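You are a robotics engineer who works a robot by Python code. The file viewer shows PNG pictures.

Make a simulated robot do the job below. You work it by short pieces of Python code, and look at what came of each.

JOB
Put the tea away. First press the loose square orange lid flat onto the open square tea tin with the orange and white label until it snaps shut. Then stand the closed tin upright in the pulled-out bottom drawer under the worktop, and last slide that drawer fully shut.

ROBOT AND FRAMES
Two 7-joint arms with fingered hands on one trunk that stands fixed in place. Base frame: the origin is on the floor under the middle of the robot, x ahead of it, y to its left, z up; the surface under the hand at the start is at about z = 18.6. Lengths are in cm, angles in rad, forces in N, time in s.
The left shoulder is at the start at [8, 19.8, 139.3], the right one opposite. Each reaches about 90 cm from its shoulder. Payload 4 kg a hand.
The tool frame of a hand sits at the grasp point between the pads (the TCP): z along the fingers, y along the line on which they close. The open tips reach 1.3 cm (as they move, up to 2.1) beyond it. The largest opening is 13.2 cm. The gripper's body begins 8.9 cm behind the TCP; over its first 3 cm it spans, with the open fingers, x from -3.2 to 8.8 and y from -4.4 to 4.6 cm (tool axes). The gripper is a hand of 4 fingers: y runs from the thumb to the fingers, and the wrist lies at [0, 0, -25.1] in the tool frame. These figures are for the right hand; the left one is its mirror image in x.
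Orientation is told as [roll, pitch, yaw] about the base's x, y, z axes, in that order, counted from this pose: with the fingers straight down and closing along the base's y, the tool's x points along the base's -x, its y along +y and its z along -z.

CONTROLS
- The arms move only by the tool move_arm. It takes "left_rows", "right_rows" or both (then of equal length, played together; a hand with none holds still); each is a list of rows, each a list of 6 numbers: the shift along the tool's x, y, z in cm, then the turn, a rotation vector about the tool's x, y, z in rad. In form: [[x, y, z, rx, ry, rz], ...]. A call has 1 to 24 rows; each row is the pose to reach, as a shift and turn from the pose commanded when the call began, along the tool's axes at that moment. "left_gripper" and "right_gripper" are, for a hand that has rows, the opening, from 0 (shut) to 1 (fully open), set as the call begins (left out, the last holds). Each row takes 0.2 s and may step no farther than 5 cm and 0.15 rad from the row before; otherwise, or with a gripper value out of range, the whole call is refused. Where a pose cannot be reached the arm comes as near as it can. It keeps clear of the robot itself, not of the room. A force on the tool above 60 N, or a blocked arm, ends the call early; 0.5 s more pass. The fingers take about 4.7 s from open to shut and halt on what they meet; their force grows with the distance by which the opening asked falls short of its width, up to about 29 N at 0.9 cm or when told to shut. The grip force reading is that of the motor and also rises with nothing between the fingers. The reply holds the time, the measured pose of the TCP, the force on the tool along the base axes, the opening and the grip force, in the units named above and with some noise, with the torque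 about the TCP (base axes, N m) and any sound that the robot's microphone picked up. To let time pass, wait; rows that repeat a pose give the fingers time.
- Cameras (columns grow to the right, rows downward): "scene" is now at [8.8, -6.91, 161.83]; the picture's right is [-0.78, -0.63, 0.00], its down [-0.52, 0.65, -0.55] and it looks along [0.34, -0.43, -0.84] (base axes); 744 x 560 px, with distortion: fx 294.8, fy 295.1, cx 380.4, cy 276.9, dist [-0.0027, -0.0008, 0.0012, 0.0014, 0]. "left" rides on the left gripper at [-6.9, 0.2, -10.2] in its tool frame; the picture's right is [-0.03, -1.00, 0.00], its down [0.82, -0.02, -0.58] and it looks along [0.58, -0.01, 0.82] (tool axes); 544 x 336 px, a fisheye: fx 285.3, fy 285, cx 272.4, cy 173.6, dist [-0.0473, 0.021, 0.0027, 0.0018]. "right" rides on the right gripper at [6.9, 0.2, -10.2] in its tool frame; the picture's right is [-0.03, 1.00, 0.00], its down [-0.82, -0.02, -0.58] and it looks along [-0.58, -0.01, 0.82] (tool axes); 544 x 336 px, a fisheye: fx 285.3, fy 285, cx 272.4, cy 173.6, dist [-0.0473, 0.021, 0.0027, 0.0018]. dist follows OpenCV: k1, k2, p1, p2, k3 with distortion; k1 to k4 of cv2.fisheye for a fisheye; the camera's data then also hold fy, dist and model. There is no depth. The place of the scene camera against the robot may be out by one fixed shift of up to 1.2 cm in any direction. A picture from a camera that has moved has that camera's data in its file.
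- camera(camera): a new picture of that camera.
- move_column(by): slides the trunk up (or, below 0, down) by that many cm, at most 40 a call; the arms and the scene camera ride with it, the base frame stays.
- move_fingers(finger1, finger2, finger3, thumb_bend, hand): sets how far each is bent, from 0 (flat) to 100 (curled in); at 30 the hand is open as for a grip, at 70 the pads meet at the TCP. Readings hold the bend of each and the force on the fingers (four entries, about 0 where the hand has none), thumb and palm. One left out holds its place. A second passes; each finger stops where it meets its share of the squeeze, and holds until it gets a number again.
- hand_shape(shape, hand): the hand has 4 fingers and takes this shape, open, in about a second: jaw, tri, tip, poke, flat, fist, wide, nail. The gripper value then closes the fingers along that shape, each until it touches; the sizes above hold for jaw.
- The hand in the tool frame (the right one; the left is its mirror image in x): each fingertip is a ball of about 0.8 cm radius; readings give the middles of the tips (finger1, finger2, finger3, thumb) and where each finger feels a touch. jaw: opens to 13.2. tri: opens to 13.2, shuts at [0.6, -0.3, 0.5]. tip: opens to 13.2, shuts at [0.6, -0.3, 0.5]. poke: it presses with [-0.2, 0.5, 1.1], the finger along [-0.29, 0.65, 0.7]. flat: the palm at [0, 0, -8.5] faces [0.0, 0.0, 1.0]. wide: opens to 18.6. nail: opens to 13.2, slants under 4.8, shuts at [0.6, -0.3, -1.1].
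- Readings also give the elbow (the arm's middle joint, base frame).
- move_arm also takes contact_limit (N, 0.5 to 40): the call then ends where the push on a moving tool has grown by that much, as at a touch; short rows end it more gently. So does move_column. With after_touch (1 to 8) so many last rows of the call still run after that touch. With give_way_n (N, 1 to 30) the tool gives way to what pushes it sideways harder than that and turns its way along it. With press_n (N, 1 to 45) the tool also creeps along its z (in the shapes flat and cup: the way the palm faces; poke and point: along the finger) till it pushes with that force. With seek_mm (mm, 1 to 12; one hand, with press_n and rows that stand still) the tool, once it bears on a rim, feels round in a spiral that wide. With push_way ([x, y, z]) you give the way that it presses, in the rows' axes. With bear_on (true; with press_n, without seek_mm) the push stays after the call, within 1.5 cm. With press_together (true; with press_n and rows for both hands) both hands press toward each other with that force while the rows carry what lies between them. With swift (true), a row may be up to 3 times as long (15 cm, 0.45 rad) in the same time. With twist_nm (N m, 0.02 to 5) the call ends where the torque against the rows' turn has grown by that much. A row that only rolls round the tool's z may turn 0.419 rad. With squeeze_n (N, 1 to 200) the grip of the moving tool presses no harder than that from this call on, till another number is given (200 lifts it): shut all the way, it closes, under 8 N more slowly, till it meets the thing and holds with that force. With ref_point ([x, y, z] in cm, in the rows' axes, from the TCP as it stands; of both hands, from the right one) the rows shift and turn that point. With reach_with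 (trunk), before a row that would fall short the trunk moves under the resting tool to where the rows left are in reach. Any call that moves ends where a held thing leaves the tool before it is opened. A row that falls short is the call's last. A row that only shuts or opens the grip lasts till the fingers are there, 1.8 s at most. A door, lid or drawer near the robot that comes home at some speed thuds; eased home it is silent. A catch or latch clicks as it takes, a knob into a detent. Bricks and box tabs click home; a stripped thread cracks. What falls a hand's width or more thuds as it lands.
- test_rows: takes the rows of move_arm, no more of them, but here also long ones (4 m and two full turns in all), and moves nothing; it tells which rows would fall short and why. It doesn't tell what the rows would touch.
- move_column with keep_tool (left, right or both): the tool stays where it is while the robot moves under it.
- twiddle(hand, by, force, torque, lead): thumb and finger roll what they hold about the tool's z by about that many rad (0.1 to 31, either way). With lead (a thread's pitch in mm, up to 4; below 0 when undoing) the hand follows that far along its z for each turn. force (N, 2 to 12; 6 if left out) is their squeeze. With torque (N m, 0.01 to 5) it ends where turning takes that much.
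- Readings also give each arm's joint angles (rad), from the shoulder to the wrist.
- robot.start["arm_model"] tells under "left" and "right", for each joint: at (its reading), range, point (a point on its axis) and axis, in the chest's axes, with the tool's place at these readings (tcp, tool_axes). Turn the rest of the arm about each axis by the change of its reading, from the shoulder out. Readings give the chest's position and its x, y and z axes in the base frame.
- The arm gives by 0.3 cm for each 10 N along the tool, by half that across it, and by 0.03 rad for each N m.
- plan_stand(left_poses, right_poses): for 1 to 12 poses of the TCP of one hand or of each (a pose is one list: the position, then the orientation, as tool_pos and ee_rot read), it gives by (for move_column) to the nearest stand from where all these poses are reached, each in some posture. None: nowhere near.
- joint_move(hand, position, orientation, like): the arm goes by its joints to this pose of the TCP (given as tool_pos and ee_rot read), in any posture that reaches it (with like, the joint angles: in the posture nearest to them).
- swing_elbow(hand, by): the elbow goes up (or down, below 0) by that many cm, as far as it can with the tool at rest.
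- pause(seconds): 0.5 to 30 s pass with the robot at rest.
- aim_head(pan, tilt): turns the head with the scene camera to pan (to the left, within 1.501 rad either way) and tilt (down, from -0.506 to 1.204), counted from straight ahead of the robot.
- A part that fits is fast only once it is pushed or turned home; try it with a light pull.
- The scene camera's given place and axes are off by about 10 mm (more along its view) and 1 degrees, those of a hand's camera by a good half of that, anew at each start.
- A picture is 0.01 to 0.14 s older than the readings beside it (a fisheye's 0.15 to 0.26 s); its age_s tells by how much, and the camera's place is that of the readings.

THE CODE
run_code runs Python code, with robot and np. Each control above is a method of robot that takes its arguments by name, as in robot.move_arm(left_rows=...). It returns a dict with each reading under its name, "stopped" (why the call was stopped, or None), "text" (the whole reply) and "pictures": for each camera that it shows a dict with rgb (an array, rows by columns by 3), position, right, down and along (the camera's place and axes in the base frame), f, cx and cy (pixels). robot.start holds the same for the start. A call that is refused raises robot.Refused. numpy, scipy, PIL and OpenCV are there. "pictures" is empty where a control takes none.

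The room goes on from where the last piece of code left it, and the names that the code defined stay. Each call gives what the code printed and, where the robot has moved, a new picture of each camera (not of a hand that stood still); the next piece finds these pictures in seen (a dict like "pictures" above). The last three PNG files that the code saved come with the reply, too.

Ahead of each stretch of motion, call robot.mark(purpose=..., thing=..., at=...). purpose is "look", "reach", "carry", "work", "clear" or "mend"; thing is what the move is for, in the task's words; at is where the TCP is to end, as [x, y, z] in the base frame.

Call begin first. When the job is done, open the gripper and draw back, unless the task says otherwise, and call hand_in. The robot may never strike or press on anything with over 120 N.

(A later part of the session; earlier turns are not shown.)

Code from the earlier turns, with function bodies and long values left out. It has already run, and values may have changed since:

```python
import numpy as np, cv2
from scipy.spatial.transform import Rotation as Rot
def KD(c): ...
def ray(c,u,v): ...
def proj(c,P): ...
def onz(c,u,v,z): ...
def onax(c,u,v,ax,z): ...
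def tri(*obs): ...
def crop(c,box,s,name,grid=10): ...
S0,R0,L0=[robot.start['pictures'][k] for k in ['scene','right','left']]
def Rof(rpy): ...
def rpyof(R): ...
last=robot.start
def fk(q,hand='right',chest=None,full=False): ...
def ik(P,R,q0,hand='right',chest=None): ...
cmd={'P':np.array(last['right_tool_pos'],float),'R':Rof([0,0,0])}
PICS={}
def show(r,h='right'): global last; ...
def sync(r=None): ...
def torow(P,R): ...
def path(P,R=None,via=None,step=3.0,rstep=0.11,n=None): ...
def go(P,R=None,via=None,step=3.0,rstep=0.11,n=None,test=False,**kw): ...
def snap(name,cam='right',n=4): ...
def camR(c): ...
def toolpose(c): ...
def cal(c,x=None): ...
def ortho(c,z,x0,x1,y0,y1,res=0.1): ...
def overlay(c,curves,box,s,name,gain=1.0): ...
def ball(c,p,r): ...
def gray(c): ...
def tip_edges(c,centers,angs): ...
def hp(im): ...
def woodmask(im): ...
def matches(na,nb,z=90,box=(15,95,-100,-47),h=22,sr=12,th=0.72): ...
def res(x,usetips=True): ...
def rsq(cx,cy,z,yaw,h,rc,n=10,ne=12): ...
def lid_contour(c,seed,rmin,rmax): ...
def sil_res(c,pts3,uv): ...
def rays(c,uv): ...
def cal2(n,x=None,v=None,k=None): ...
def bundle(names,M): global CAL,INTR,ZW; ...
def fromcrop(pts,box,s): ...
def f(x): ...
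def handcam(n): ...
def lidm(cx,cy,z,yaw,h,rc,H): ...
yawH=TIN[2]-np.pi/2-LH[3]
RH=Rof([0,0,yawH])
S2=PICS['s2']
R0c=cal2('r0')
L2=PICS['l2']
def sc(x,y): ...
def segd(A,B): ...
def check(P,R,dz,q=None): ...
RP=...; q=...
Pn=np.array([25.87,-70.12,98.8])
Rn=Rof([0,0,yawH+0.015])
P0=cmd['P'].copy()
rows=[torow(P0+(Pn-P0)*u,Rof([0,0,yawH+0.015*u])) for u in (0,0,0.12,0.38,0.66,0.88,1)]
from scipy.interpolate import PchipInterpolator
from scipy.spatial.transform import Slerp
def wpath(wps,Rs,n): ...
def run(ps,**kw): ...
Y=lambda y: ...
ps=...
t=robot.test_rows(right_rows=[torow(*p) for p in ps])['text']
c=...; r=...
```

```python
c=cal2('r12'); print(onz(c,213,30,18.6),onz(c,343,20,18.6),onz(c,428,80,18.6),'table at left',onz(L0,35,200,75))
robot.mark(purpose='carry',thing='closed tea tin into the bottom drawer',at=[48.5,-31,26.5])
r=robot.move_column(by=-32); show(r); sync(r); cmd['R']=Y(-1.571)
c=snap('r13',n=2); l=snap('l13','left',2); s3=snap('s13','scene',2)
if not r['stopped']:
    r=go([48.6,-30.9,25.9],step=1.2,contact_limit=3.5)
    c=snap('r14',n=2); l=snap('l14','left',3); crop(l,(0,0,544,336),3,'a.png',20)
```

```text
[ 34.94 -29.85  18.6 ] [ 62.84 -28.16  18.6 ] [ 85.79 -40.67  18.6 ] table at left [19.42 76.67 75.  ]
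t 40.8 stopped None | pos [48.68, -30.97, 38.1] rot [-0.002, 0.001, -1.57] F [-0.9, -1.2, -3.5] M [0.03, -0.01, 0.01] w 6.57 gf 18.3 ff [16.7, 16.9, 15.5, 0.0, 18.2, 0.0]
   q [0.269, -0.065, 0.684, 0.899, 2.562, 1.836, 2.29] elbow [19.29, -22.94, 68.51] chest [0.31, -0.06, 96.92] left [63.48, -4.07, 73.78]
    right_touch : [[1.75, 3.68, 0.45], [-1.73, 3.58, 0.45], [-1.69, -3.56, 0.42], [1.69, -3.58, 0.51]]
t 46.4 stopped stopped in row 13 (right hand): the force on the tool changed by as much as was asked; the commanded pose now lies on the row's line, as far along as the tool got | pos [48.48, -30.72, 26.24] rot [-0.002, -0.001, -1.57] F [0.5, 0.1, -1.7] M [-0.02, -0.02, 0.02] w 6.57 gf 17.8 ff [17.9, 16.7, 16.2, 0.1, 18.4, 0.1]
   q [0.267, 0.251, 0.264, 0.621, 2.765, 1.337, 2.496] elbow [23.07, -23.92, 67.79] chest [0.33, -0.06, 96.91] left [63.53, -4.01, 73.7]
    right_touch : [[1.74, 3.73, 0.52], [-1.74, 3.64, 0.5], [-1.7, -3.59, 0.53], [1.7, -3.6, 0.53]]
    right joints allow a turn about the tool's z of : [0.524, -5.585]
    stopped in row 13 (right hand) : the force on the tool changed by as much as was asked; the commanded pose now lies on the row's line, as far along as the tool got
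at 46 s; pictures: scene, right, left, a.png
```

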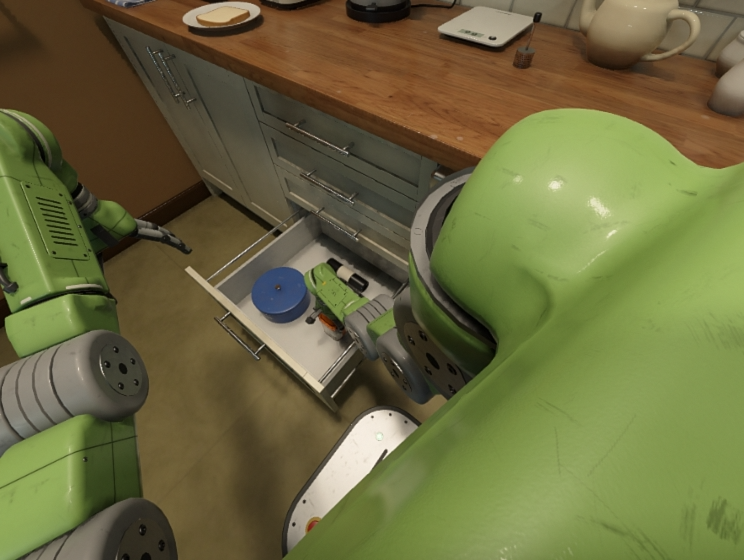

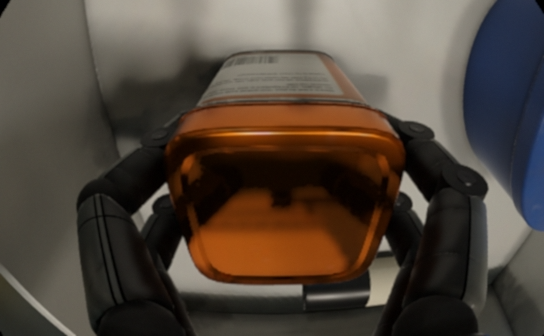

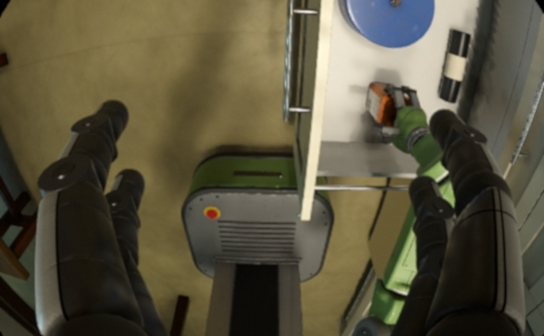

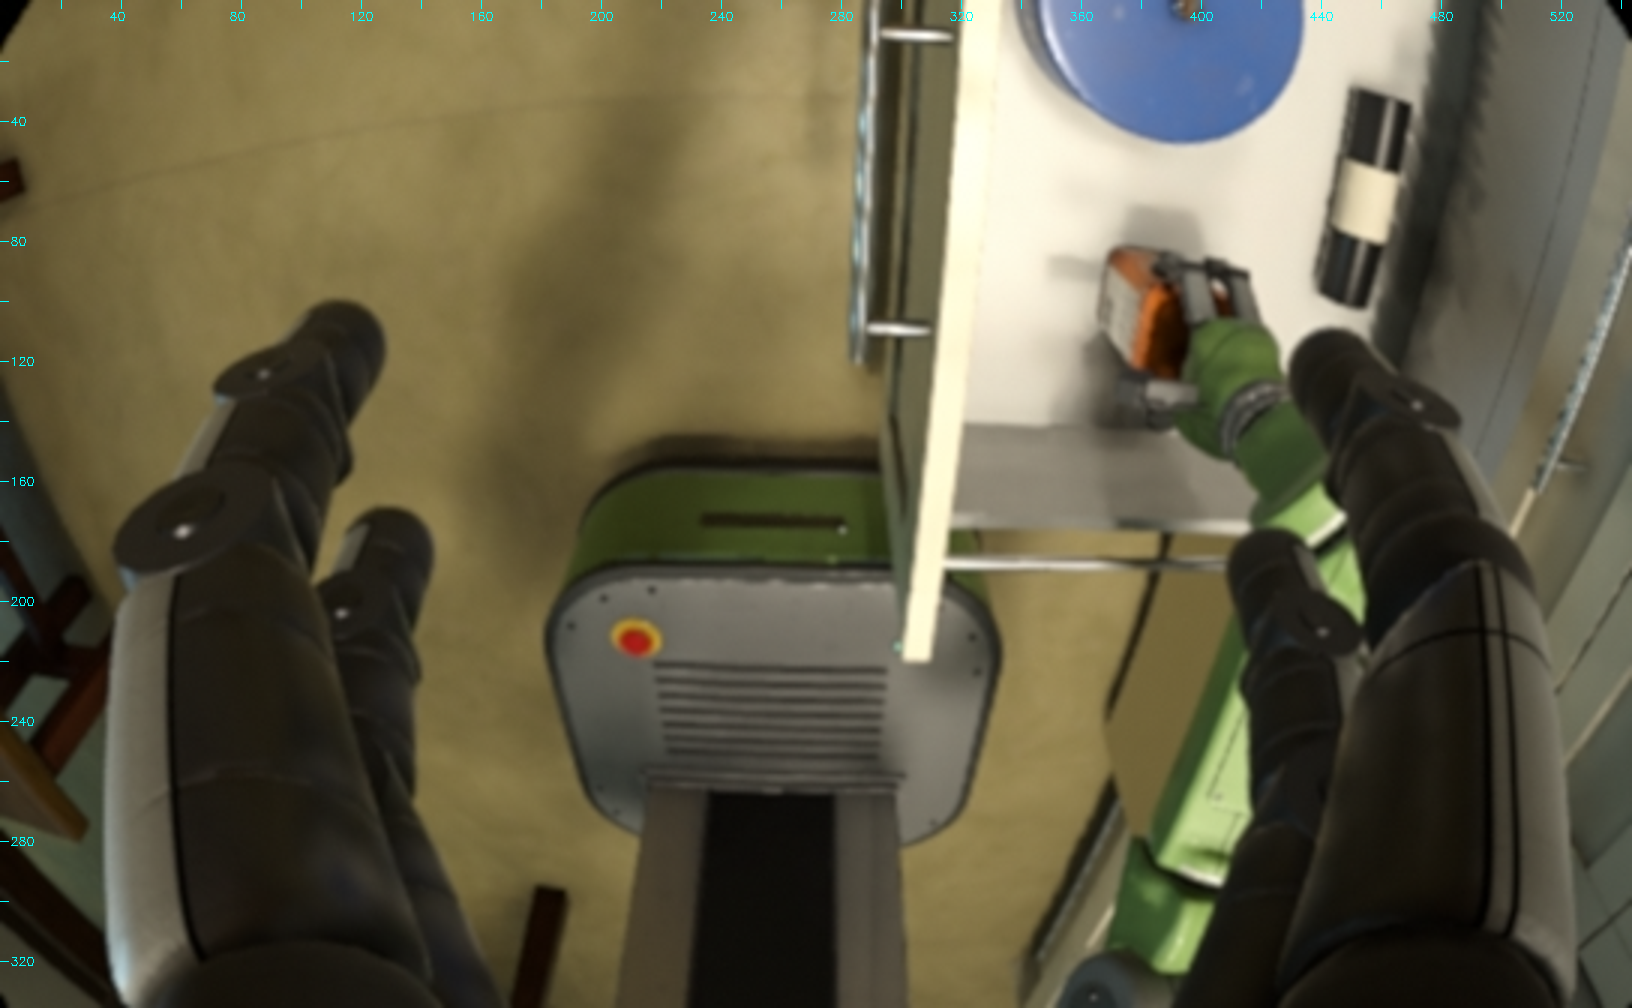

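```python
cmd['R']=Y(-1.571); cmd['P']=toolpose(PICS['r14'])[0]
robot.mark(purpose='clear',thing='closed tea tin',at=[48.5,-30.7,36])
r=robot.move_arm(right_rows=[[0,0,0.05,0,0,0]],right_gripper=0.72); show(r); cmd['P']=cmd['P']-[0,0,0.05]
S3=snap('s15','scene',3); L3=snap('l15','left',2); snap('r15',n=2)
print('front near top outer',tri((S2,*sc(612,1122)),(L0,290,124),(L2,293,138),(L3,300.5,220)))
print('handle near end',tri((S2,*sc(373,990)),(R0c,408.5,55),(L3,285,120),(S3,259,359)))
for z in (42,43,44): print([onz(L3,*uv,z) for uv in [(300.5,220),(312,130),(317,80),(321,10)]])
crop(S3,(170,190,420,430),5,'a.png',10)
overlay(L3,[np.linspace([30,-10.5,43],[89,-10.5,43],60),np.linspace([41.5,-10.5,43],[41.5,-10.5,13],31)],(240,0,380,240),5,'b.png',1.0);
```

```text
t 48.4 stopped None | pos [48.27, -30.85, 26.16] rot [-0.002, 0.001, -1.57] F [-0.1, 0.2, 0.9] M [-0.02, 0.01, 0.02] w 9.31 gf 0.0 ff [0.1, 0.0, 0.1, 0.0, 0.0, 0.1]
   q [0.267, 0.264, 0.253, 0.609, 2.768, 1.328, 2.499] elbow [23.34, -23.9, 67.83] chest [0.32, -0.05, 96.92] left [63.51, -4.0, 73.71]
    right joints allow a turn about the tool's z of : [0.524, -5.585]
front near top outer (array([ 30.29, -10.54,  42.77]), [0.32, 0.13, 0.8, 0.52])
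handle near end (array([50.25, -5.98, 40.43]), [0.28, 0.41, 0.34, 0.1])
[array([ 28.85, -10.53,  42.  ]), array([ 49.48, -10.74,  42.  ]), array([ 58.17, -10.79,  42.  ]), array([ 69.18, -10.62,  42.  ])]
[array([ 29.84, -10.37,  43.  ]), array([ 49.98, -10.57,  43.  ]), array([ 58.45, -10.62,  43.  ]), array([ 69.2 , -10.45,  43.  ])]
[array([ 30.83, -10.21,  44.  ]), array([ 50.47, -10.41,  44.  ]), array([ 58.74, -10.45,  44.  ]), array([ 69.23, -10.29,  44.  ])]
at 48 s; pictures: scene, right, a.png, b.png
```

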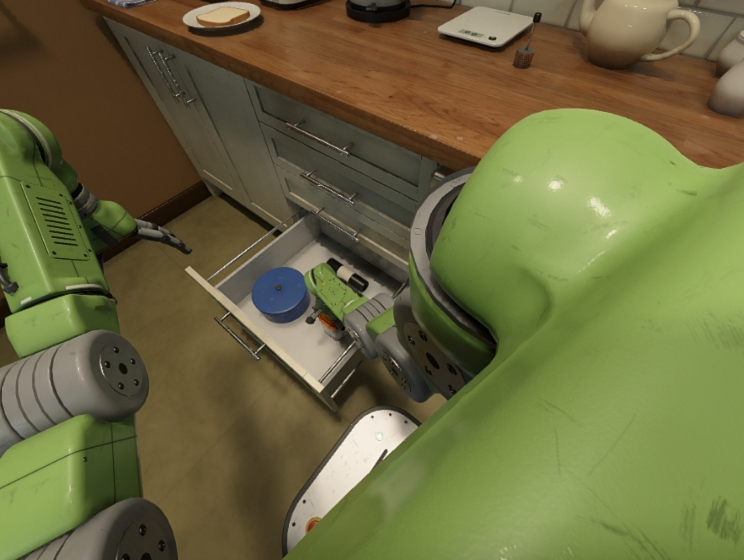

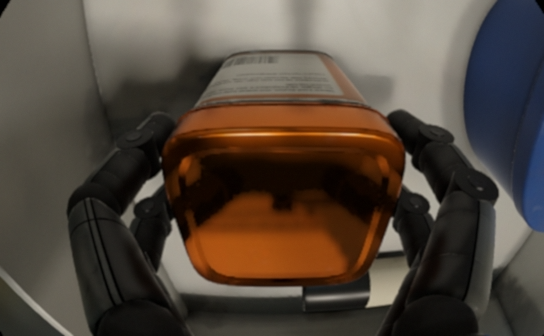

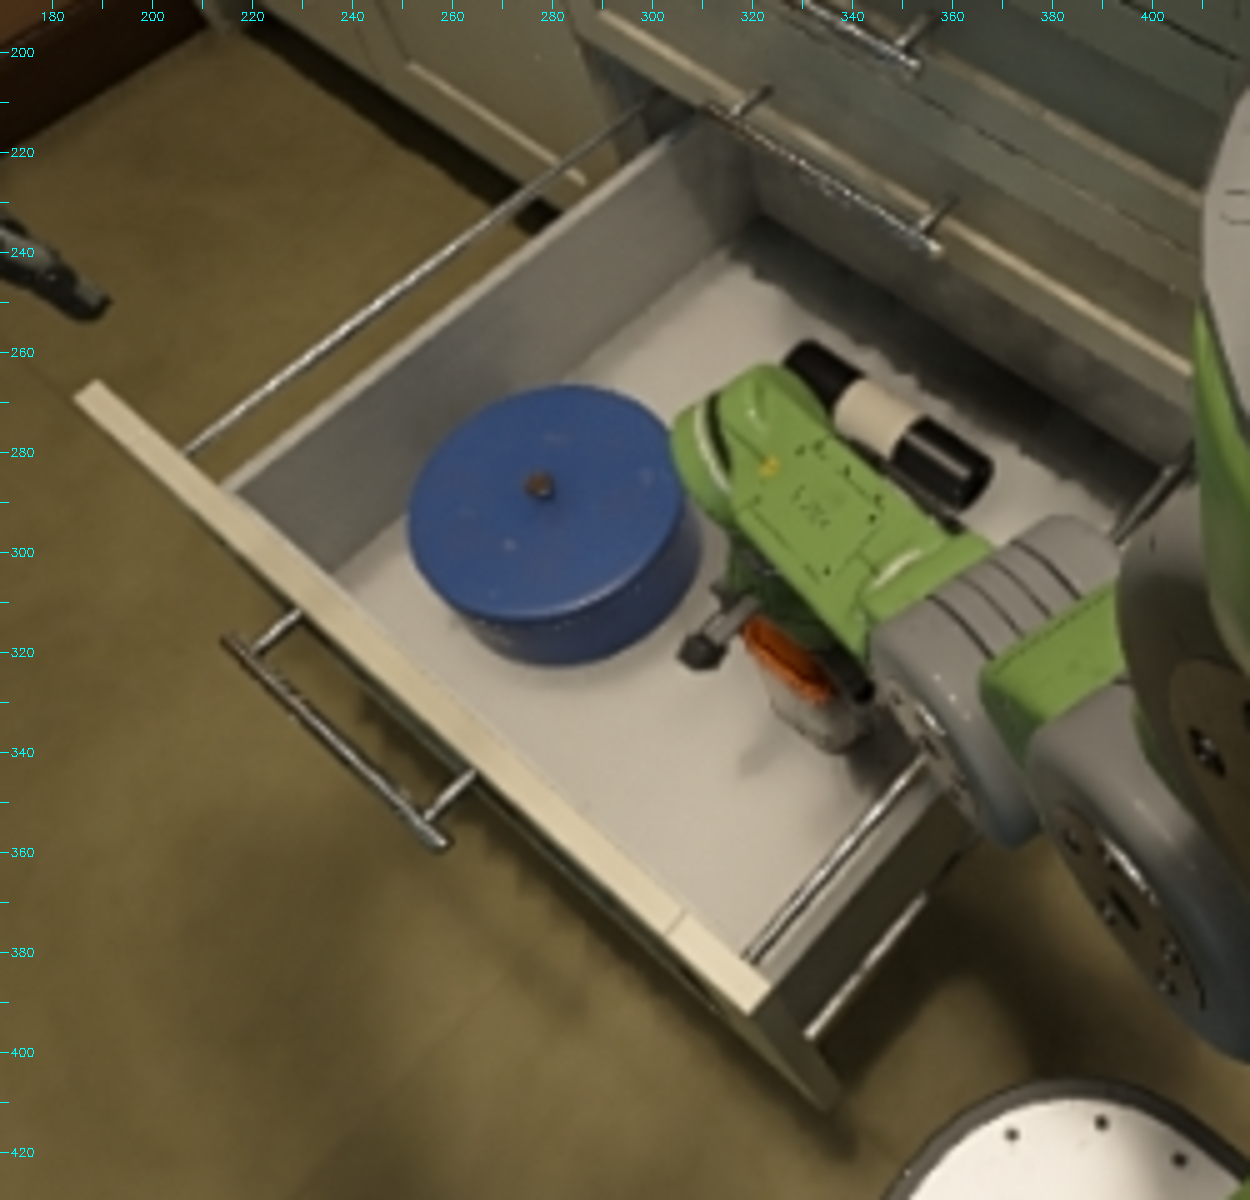

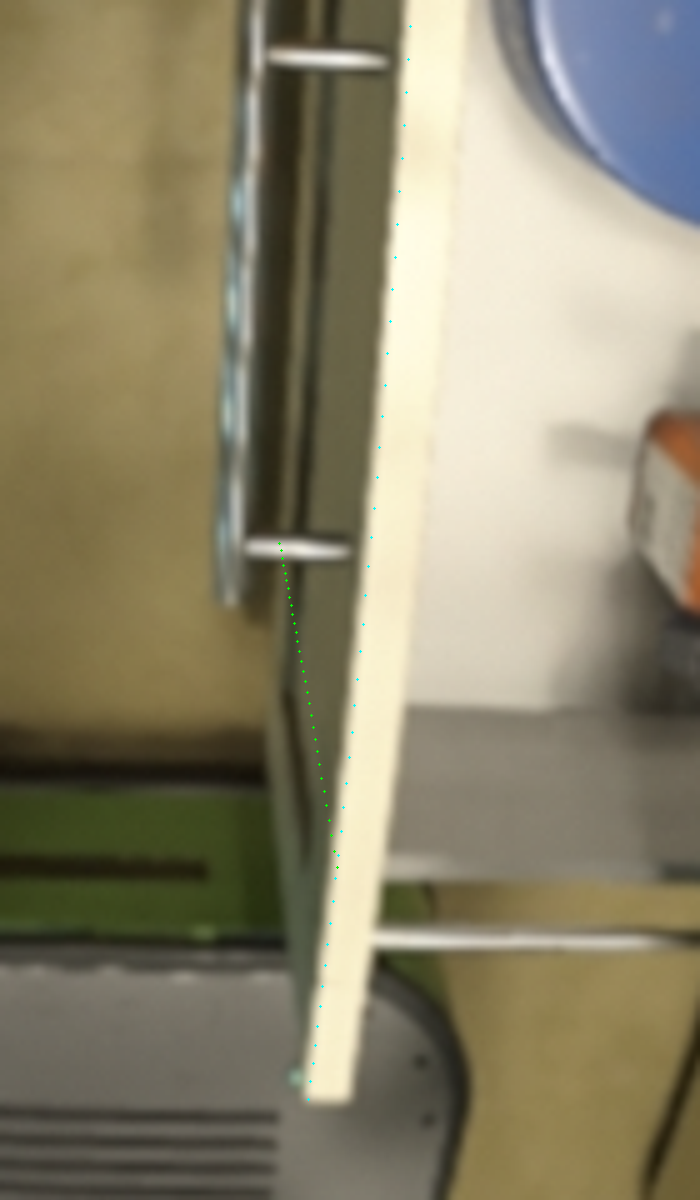

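```python
TP=lambda t,y=-1.571:Rot.from_euler('x',-t).as_matrix()@Rof([0,0,y])
sav=dict(cmd)
up=path([48.3,-30.8,37],Y(-1.571),step=3)
cmd['P'],cmd['R']=up[-1]
RP=TP(0.68,-1.68)
for yy in (-1.571,-1.75):
    RP=TP(0.68,yy)
    arc=wpath([[47.5,-26,44],[45.5,-17,47.3],[44,-9,47.3],[43,-4.8,43.5],[42.5,-5.8,39.2]],[TP(0.22),TP(0.55,yy),RP,RP,RP],16)
    q=None
    for p,R in arc[1::2]+[(np.array([42.5,y,39.2]),RP) for y in (-15,-30,-50)]: q=check(np.round(p,1),R,0,q)
cmd.update(sav)
rows=[torow(*up[-1])]+[torow(*p) for p in arc]+[torow([42.5,y,39.2],RP) for y in (-12,-20,-28,-36,-44,-51)]
print(robot.test_rows(right_rows=rows)['text'])
print('3rd handle',tri((S2,*sc(743,517)),(L0,421,87),(S3,357.5,239.5)),'this handle',tri((S2,*sc(373,990)),(L0,280,62),(S3,259,359)))
```

```text
[ 48.2 -29.9  39.1] 0 [ 0.22 -0.1   0.71  0.94  2.5   1.86  2.33] err 0.00 elbow [ 18.5  -21.95  68.51] to left arm 25.2
[ 47.7 -27.   43.2] 0 [ 0.07 -0.21  0.84  1.03  2.29  2.01  2.39] err 0.00 elbow [ 17.08 -20.26  69.02] to left arm 20.3
[ 46.7 -22.5  45.9] 0 [-0.15 -0.27  0.92  1.04  2.04  2.15  2.5 ] err 0.00 elbow [ 16.34 -18.31  69.56] to left arm 17.4
[ 45.5 -17.   47.3] 0 [-0.4  -0.23  0.95  0.91  1.77  2.31  2.6 ] err 0.00 elbow [ 17.21 -15.71  70.37] to left arm 18.5
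[ 44.4 -11.3  47.3] 0 [-0.57 -0.11  0.91  0.76  1.65  2.43  2.68] err 0.00 elbow [ 18.71 -12.7   71.17] to left arm 19.9
[43.4 -6.1 45.8] 0 [-0.69  0.06  0.77  0.65  1.65  2.46  2.81] err 0.00 elbow [20.2  -9.45 71.54] to left arm 22.5
[42.7 -5.  41.4] 0 [-0.72  0.18  0.56  0.64  1.78  2.31  3.  ] err 0.00 elbow [20.7  -8.42 70.41] to left arm 25.5
[42.5 -5.8 39.2] 0 [-0.71  0.27  0.29  0.81  1.79  2.29  3.  ] err 0.00 elbow [20.34 -8.96 68.38] to left arm 26.6
[ 42.5 -15.   39.2] 0 [-0.53  0.02  0.4   1.03  1.75  2.24  2.84] err 0.00 elbow [ 16.85 -14.33  66.24] to left arm 25.7
[ 42.5 -30.   39.2] 0 [-0.16 -0.17  0.43  1.22  1.84  1.95  2.68] err 0.00 elbow [ 12.8  -18.84  65.07] to left arm 26.0
[ 42.5 -50.   39.2] 0 [ 0.4  -0.07  0.38  1.16  2.06  1.48  2.46] err 0.00 elbow [ 14.84 -22.53  65.31] to left arm 34.8
[ 48.2 -29.9  39.1] 0 [ 0.22 -0.1   0.71  0.94  2.5   1.86  2.33] err 0.00 elbow [ 18.5  -21.95  68.51] to left arm 25.2
[ 47.7 -27.   43.2] 0 [ 0.07 -0.21  0.84  1.03  2.29  2.01  2.39] err 0.00 elbow [ 17.08 -20.26  69.02] to left arm 20.3
[ 46.7 -22.5  45.9] 0 [-0.15 -0.27  0.91  1.06  2.04  2.15  2.58] err 0.00 elbow [ 16.16 -18.33  69.37] to left arm 17.5
[ 45.5 -17.   47.3] 0 [-0.4  -0.21  0.92  0.94  1.76  2.33  2.77] err 0.00 elbow [ 17.2  -15.71  70.06] to left arm 18.5
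[ 44.4 -11.3  47.3] 0 [-0.57 -0.1   0.88  0.79  1.64  2.45  2.85] err 0.00 elbow [ 18.68 -12.72  70.88] to left arm 19.9
[43.4 -6.1 45.8] 0 [-0.69  0.07  0.74  0.68  1.63  2.48  2.97] err 0.00 elbow [20.16 -9.48 71.28] to left arm 22.6
[42.7 -5.  41.4] 0 [-0.72  0.37  0.04  1.07  1.65  2.48  3.  ] err 0.00 elbow [20.08 -8.96 67.35] to left arm 25.5
[42.5 -5.8 39.2] 0 [-0.7   0.46 -0.21  1.22  1.67  2.45  3.  ] err 1.21 elbow [19.44 -9.84 66.5 ] to left arm 26.0
[ 42.5 -15.   39.2] 0 [-0.53  0.29 -0.2   1.41  1.69  2.33  2.93] err 0.00 elbow [ 16.51 -14.53  64.45] to left arm 25.7
[ 42.5 -30.   39.2] 0 [-0.16  0.13 -0.19  1.6   1.8   2.02  2.79] err 0.00 elbow [ 12.48 -18.89  63.28] to left arm 26.0
[ 42.5 -50.   39.2] 0 [ 0.4   0.21 -0.2   1.51  2.05  1.53  2.58] err 0.00 elbow [ 14.57 -22.41  63.74] to left arm 34.8
right hand would fall short: row 16, 17 (row 16: joint 7 at its end (1 is at the shoulder); short by 0.8 cm and 0.0 rad; another posture of the arm reaches the last pose; with reach_with the robot looks for a place from which the rows are in reach)
right fingertips at the last pose, as now bent (base frame): [[48.2, -50.8, 38.2], [47.6, -53.6, 40.4], [36.7, -52.1, 39.2], [37.3, -49.2, 36.9]]
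3rd handle (array([ 50.06, -48.19,  52.1 ]), [0.44, 0.97, 0.55]) this handle (array([50.4, -6.2, 39.7]), [0.3, 0.46, 0.23])
at 48 s; pictures: scene
```

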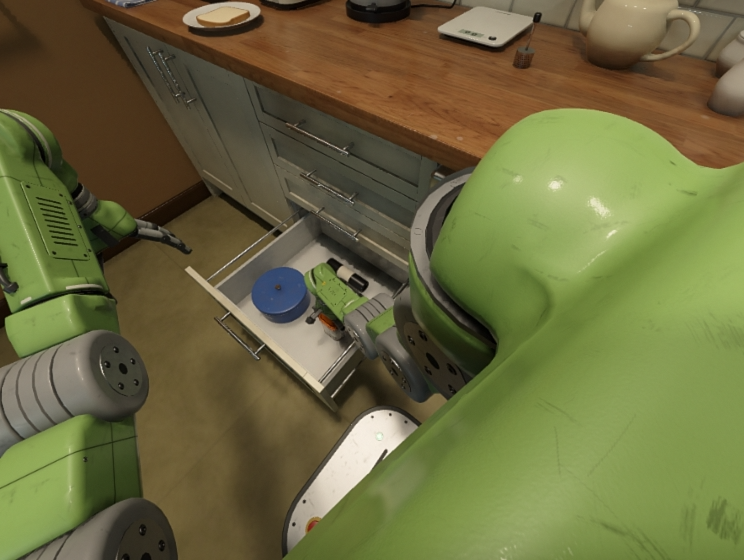

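```python
yy=-1.45; RP=TP(0.68,yy)
sav=dict(cmd); cmd['P'],cmd['R']=up[-1]
arc=wpath([[47.5,-26,44],[45.5,-17,47.6],[44,-9,47.6],[43,-4.6,43.5],[42.5,-5.8,39.2]],[TP(0.22),TP(0.55,yy),RP,RP,RP],17)
cmd.update(sav)
t=robot.test_rows(right_rows=[torow(*up[-1])]+[torow(*p) for p in arc]+[torow([42.5,y,39.2],RP) for y in (-12,-20,-28,-36,-44,-51)])['text']; print(t)
if t.startswith('every row'):
    robot.mark(purpose='clear',thing='closed tea tin',at=[48.3,-30.8,37])
    r=run(up); c=snap('r16',n=2); crop(c,(0,0,544,336),2,'a.png',20)
    if not r['stopped']:
        robot.mark(purpose='reach',thing='front of the bottom drawer',at=[42.5,-5.8,39.2])
        r=run(arc,right_gripper=0.0); print(r['right_fingertips'])
        l=snap('l17','left',3); crop(l,(180,0,500,260),4,'b.png',20); snap('s17','scene',2); snap('r17',n=2)
```

```text
every row is in reach
right fingertips at the last pose, as now bent (base frame): [[47.8, -49.6, 37.2], [48.2, -52.3, 39.4], [37.2, -53.4, 40.2], [36.7, -50.5, 37.9]]
t 50.1 stopped None | pos [48.21, -30.92, 36.94] rot [0.0, -0.001, -1.57] F [-0.3, -0.4, -0.1] M [0.02, 0.04, 0.01] w 9.31 gf 0.1 ff [0.0, 0.0, 0.1, 0.0, 0.1, 0.1]
   q [0.272, -0.045, 0.628, 0.918, 2.576, 1.808, 2.302] elbow [19.09, -23.14, 67.95] chest [0.3, -0.04, 96.92] left [63.5, -3.99, 73.71]
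    right joints allow a turn about the tool's z of : [0.698, -5.411]
t 53.9 stopped None | pos [42.5, -5.73, 39.14] rot [-0.098, -0.675, -1.415] F [0.4, 0.2, -0.7] M [0.05, 0.01, -0.02] w 0.0 gf 3.1 ff [0.0, 0.0, 0.0, 0.1, 0.0, 0.1]
   q [-0.714, 0.232, 0.396, 0.707, 1.827, 2.244, 2.936] elbow [20.64, -8.85, 69.58] chest [0.25, 0.08, 97.19] left [63.37, -3.99, 73.68]
    right joints allow a turn about the tool's z of : [0.175, -6.109]
[[1.82, 0.7, 0.56], [-1.78, 0.59, 0.63], [-1.77, -0.59, 0.59], [1.92, -0.59, 0.5]]
at 54 s; pictures: scene, right, a.png, b.png
```

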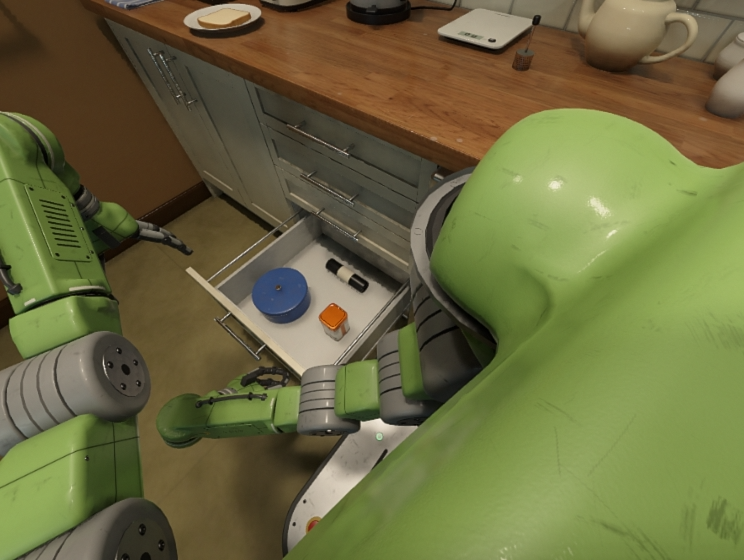

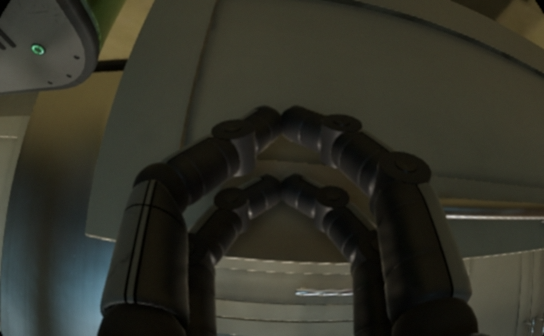

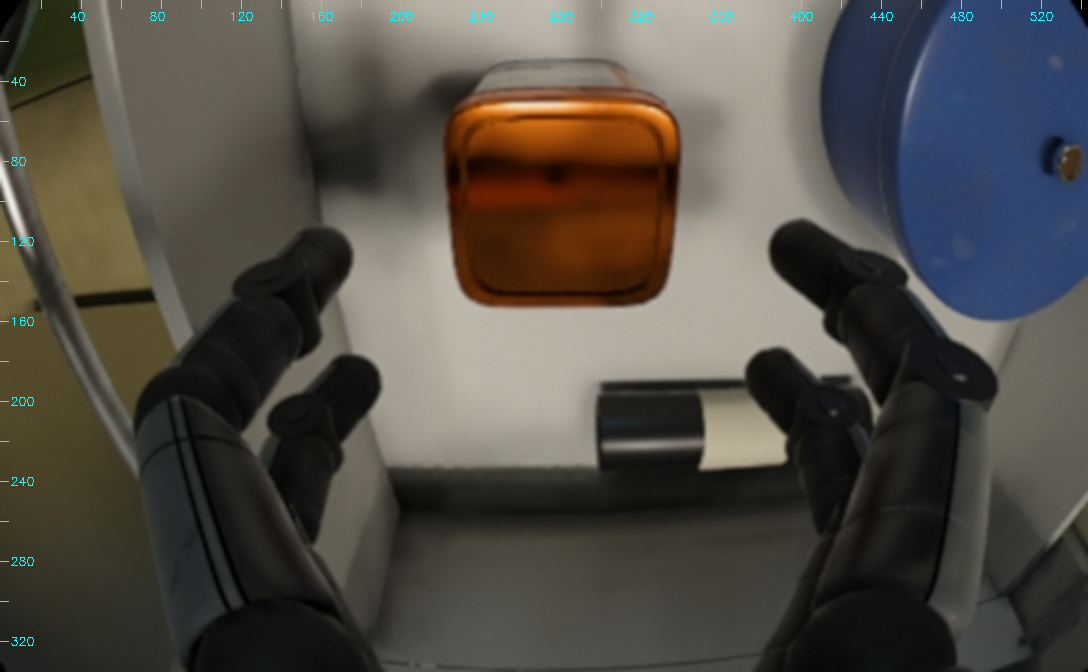

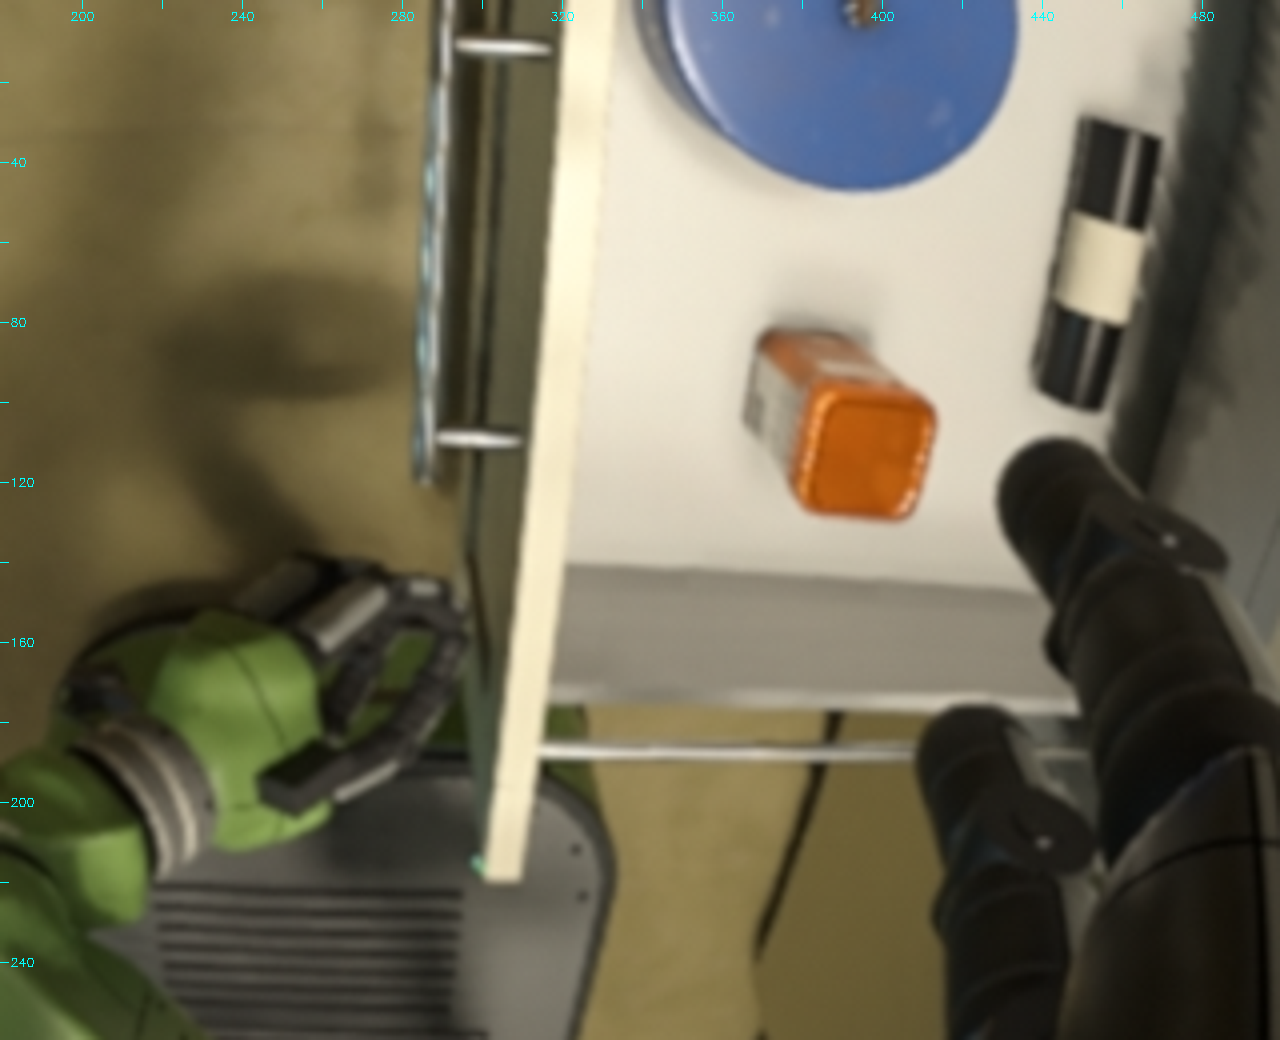

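```python
robot.mark(purpose='work',thing='slide the bottom drawer shut',at=[42.5,-50,39.2])
st=np.cumsum([0.5,0.6,0.6,0.6,0.9,1.3,1.7]+[2.1]*13+[1.7,1.3,0.9,0.5])
r=run([(np.array([42.5,-5.8-d,39.2]),RP) for d in st]); print(r['right_fingertips'])
s=snap('s18','scene',2); crop(s,(200,80,450,320),4,'a.png',20)
l=snap('l18','left',2); crop(l,(300,0,544,240),4,'b.png',20)
```

```text
t 59.1 stopped None | pos [42.61, -43.58, 39.18] rot [-0.096, -0.67, -1.418] F [-1.4, 5.6, -1.0] M [-0.03, 0.0, -0.02] w 0.12 gf 3.1 ff [0.1, 0.1, 7.2, 0.1, 0.1, 0.1]
   q [0.234, -0.188, 0.497, 1.152, 1.99, 1.597, 2.435] elbow [13.13, -20.86, 65.79] chest [0.33, -0.04, 97.18] left [63.36, -4.03, 73.68]
    right_touch : [None, None, [-2.21, -0.32, 0.97], None]
    right joints allow a turn about the tool's z of : [0.524, -5.76]
[[1.8, 0.55, 0.49], [-1.81, 0.71, 0.4], [-1.79, -0.59, 0.38], [1.92, -0.82, 0.48]]
at 59 s; pictures: scene, right, a.png, b.png
```

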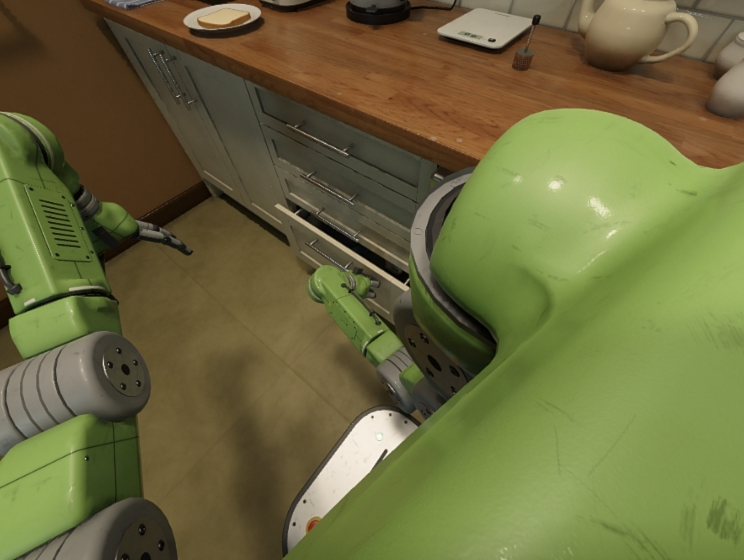

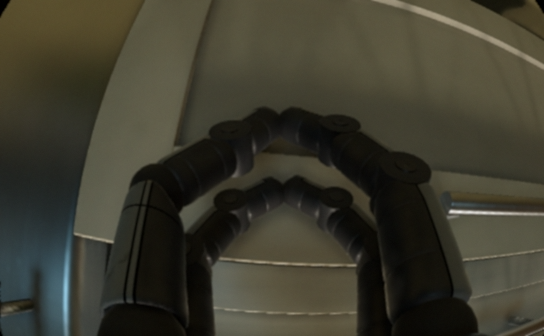

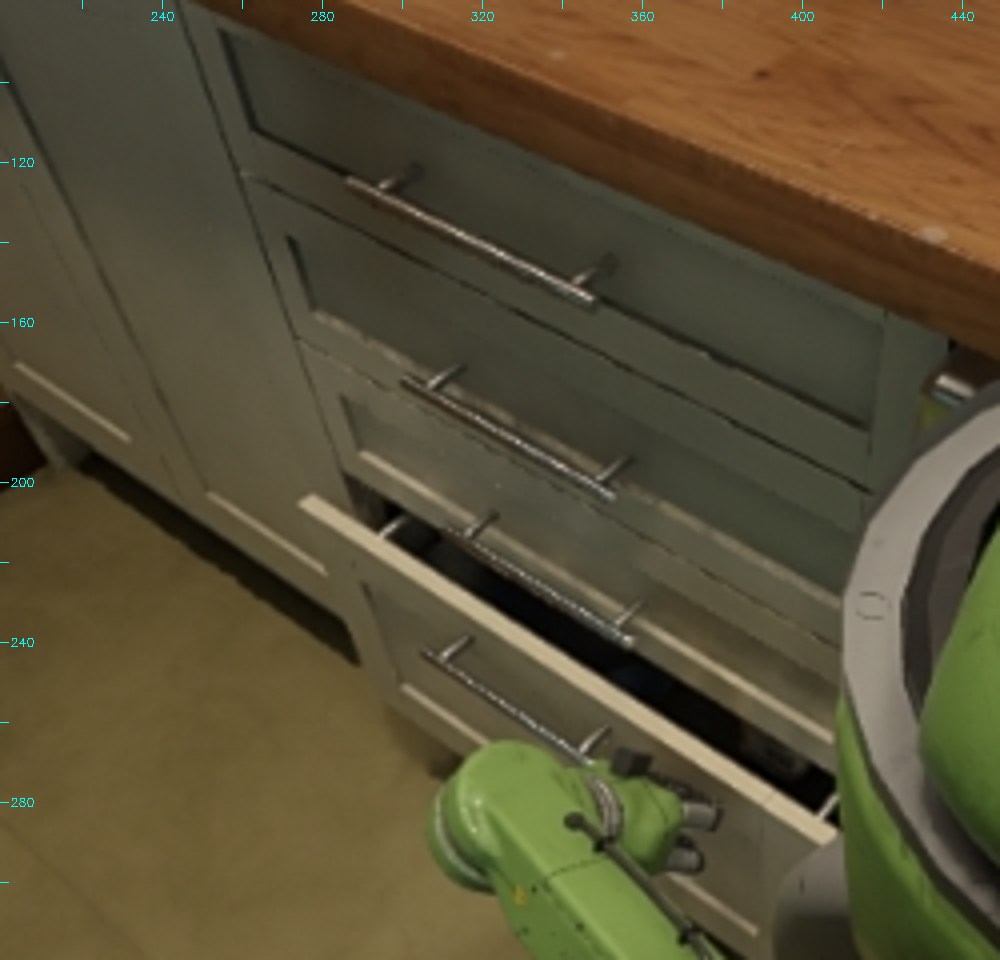

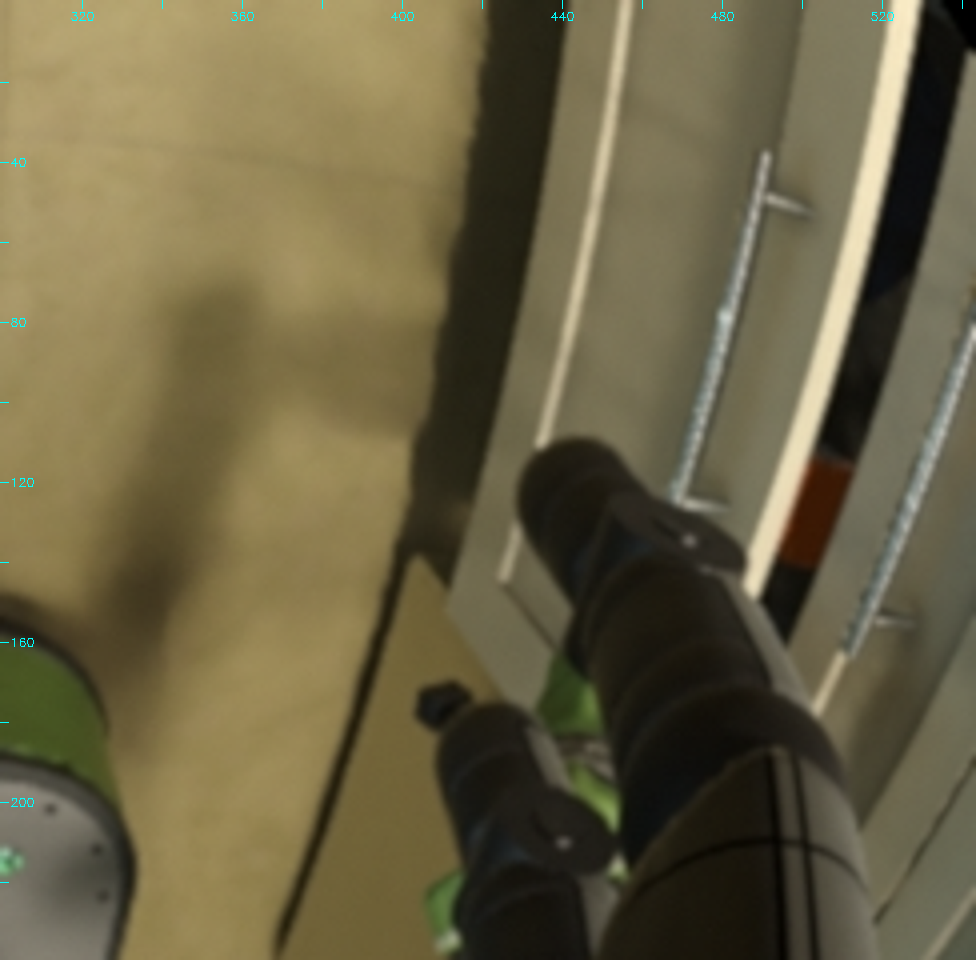

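```python
overlay(PICS['l18'],[rsq(48.4,-66.5,29.9,0,3.8,1.5)],(464,80,544,170),8,'c.png',1.5)
r=run([(np.array([42.5,y,39.2]),RP) for y in np.arange(-44.2,-51.8,-0.5)],contact_limit=12); print(r['right_fingertips'])
s=snap('s19','scene',2); crop(s,(200,80,450,320),4,'a.png',20)
c=snap('r19',n=2); crop(c,(0,0,544,336),3,'b.png',20)
```

```text
t 62.3 stopped stopped in row 13 (right hand): the force on the tool changed by as much as was asked; the commanded pose now lies on the row's line, as far along as the tool got | pos [42.4, -49.39, 39.06] rot [-0.099, -0.672, -1.416] F [1.0, 5.2, -0.3] M [0.0, -0.02, 0.0] w 0.12 gf 2.7 ff [0.0, 0.1, 5.5, 0.0, 0.0, 0.1]
   q [0.379, -0.12, 0.466, 1.108, 2.053, 1.473, 2.37] elbow [14.65, -22.4, 65.94] chest [0.33, -0.06, 97.18] left [63.34, -4.0, 73.7]
    right_touch : [None, None, [-2.15, -0.23, 0.92], None]
    right joints allow a turn about the tool's z of : [0.698, -5.76]
    heard : click
    stopped in row 13 (right hand) : the force on the tool changed by as much as was asked; the commanded pose now lies on the row's line, as far along as the tool got
[[1.77, 0.6, 0.58], [-1.81, 0.71, 0.4], [-1.79, -0.57, 0.32], [1.81, -0.65, 0.53]]
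at 62 s; pictures: scene, right, c.png, a.png, b.png
```

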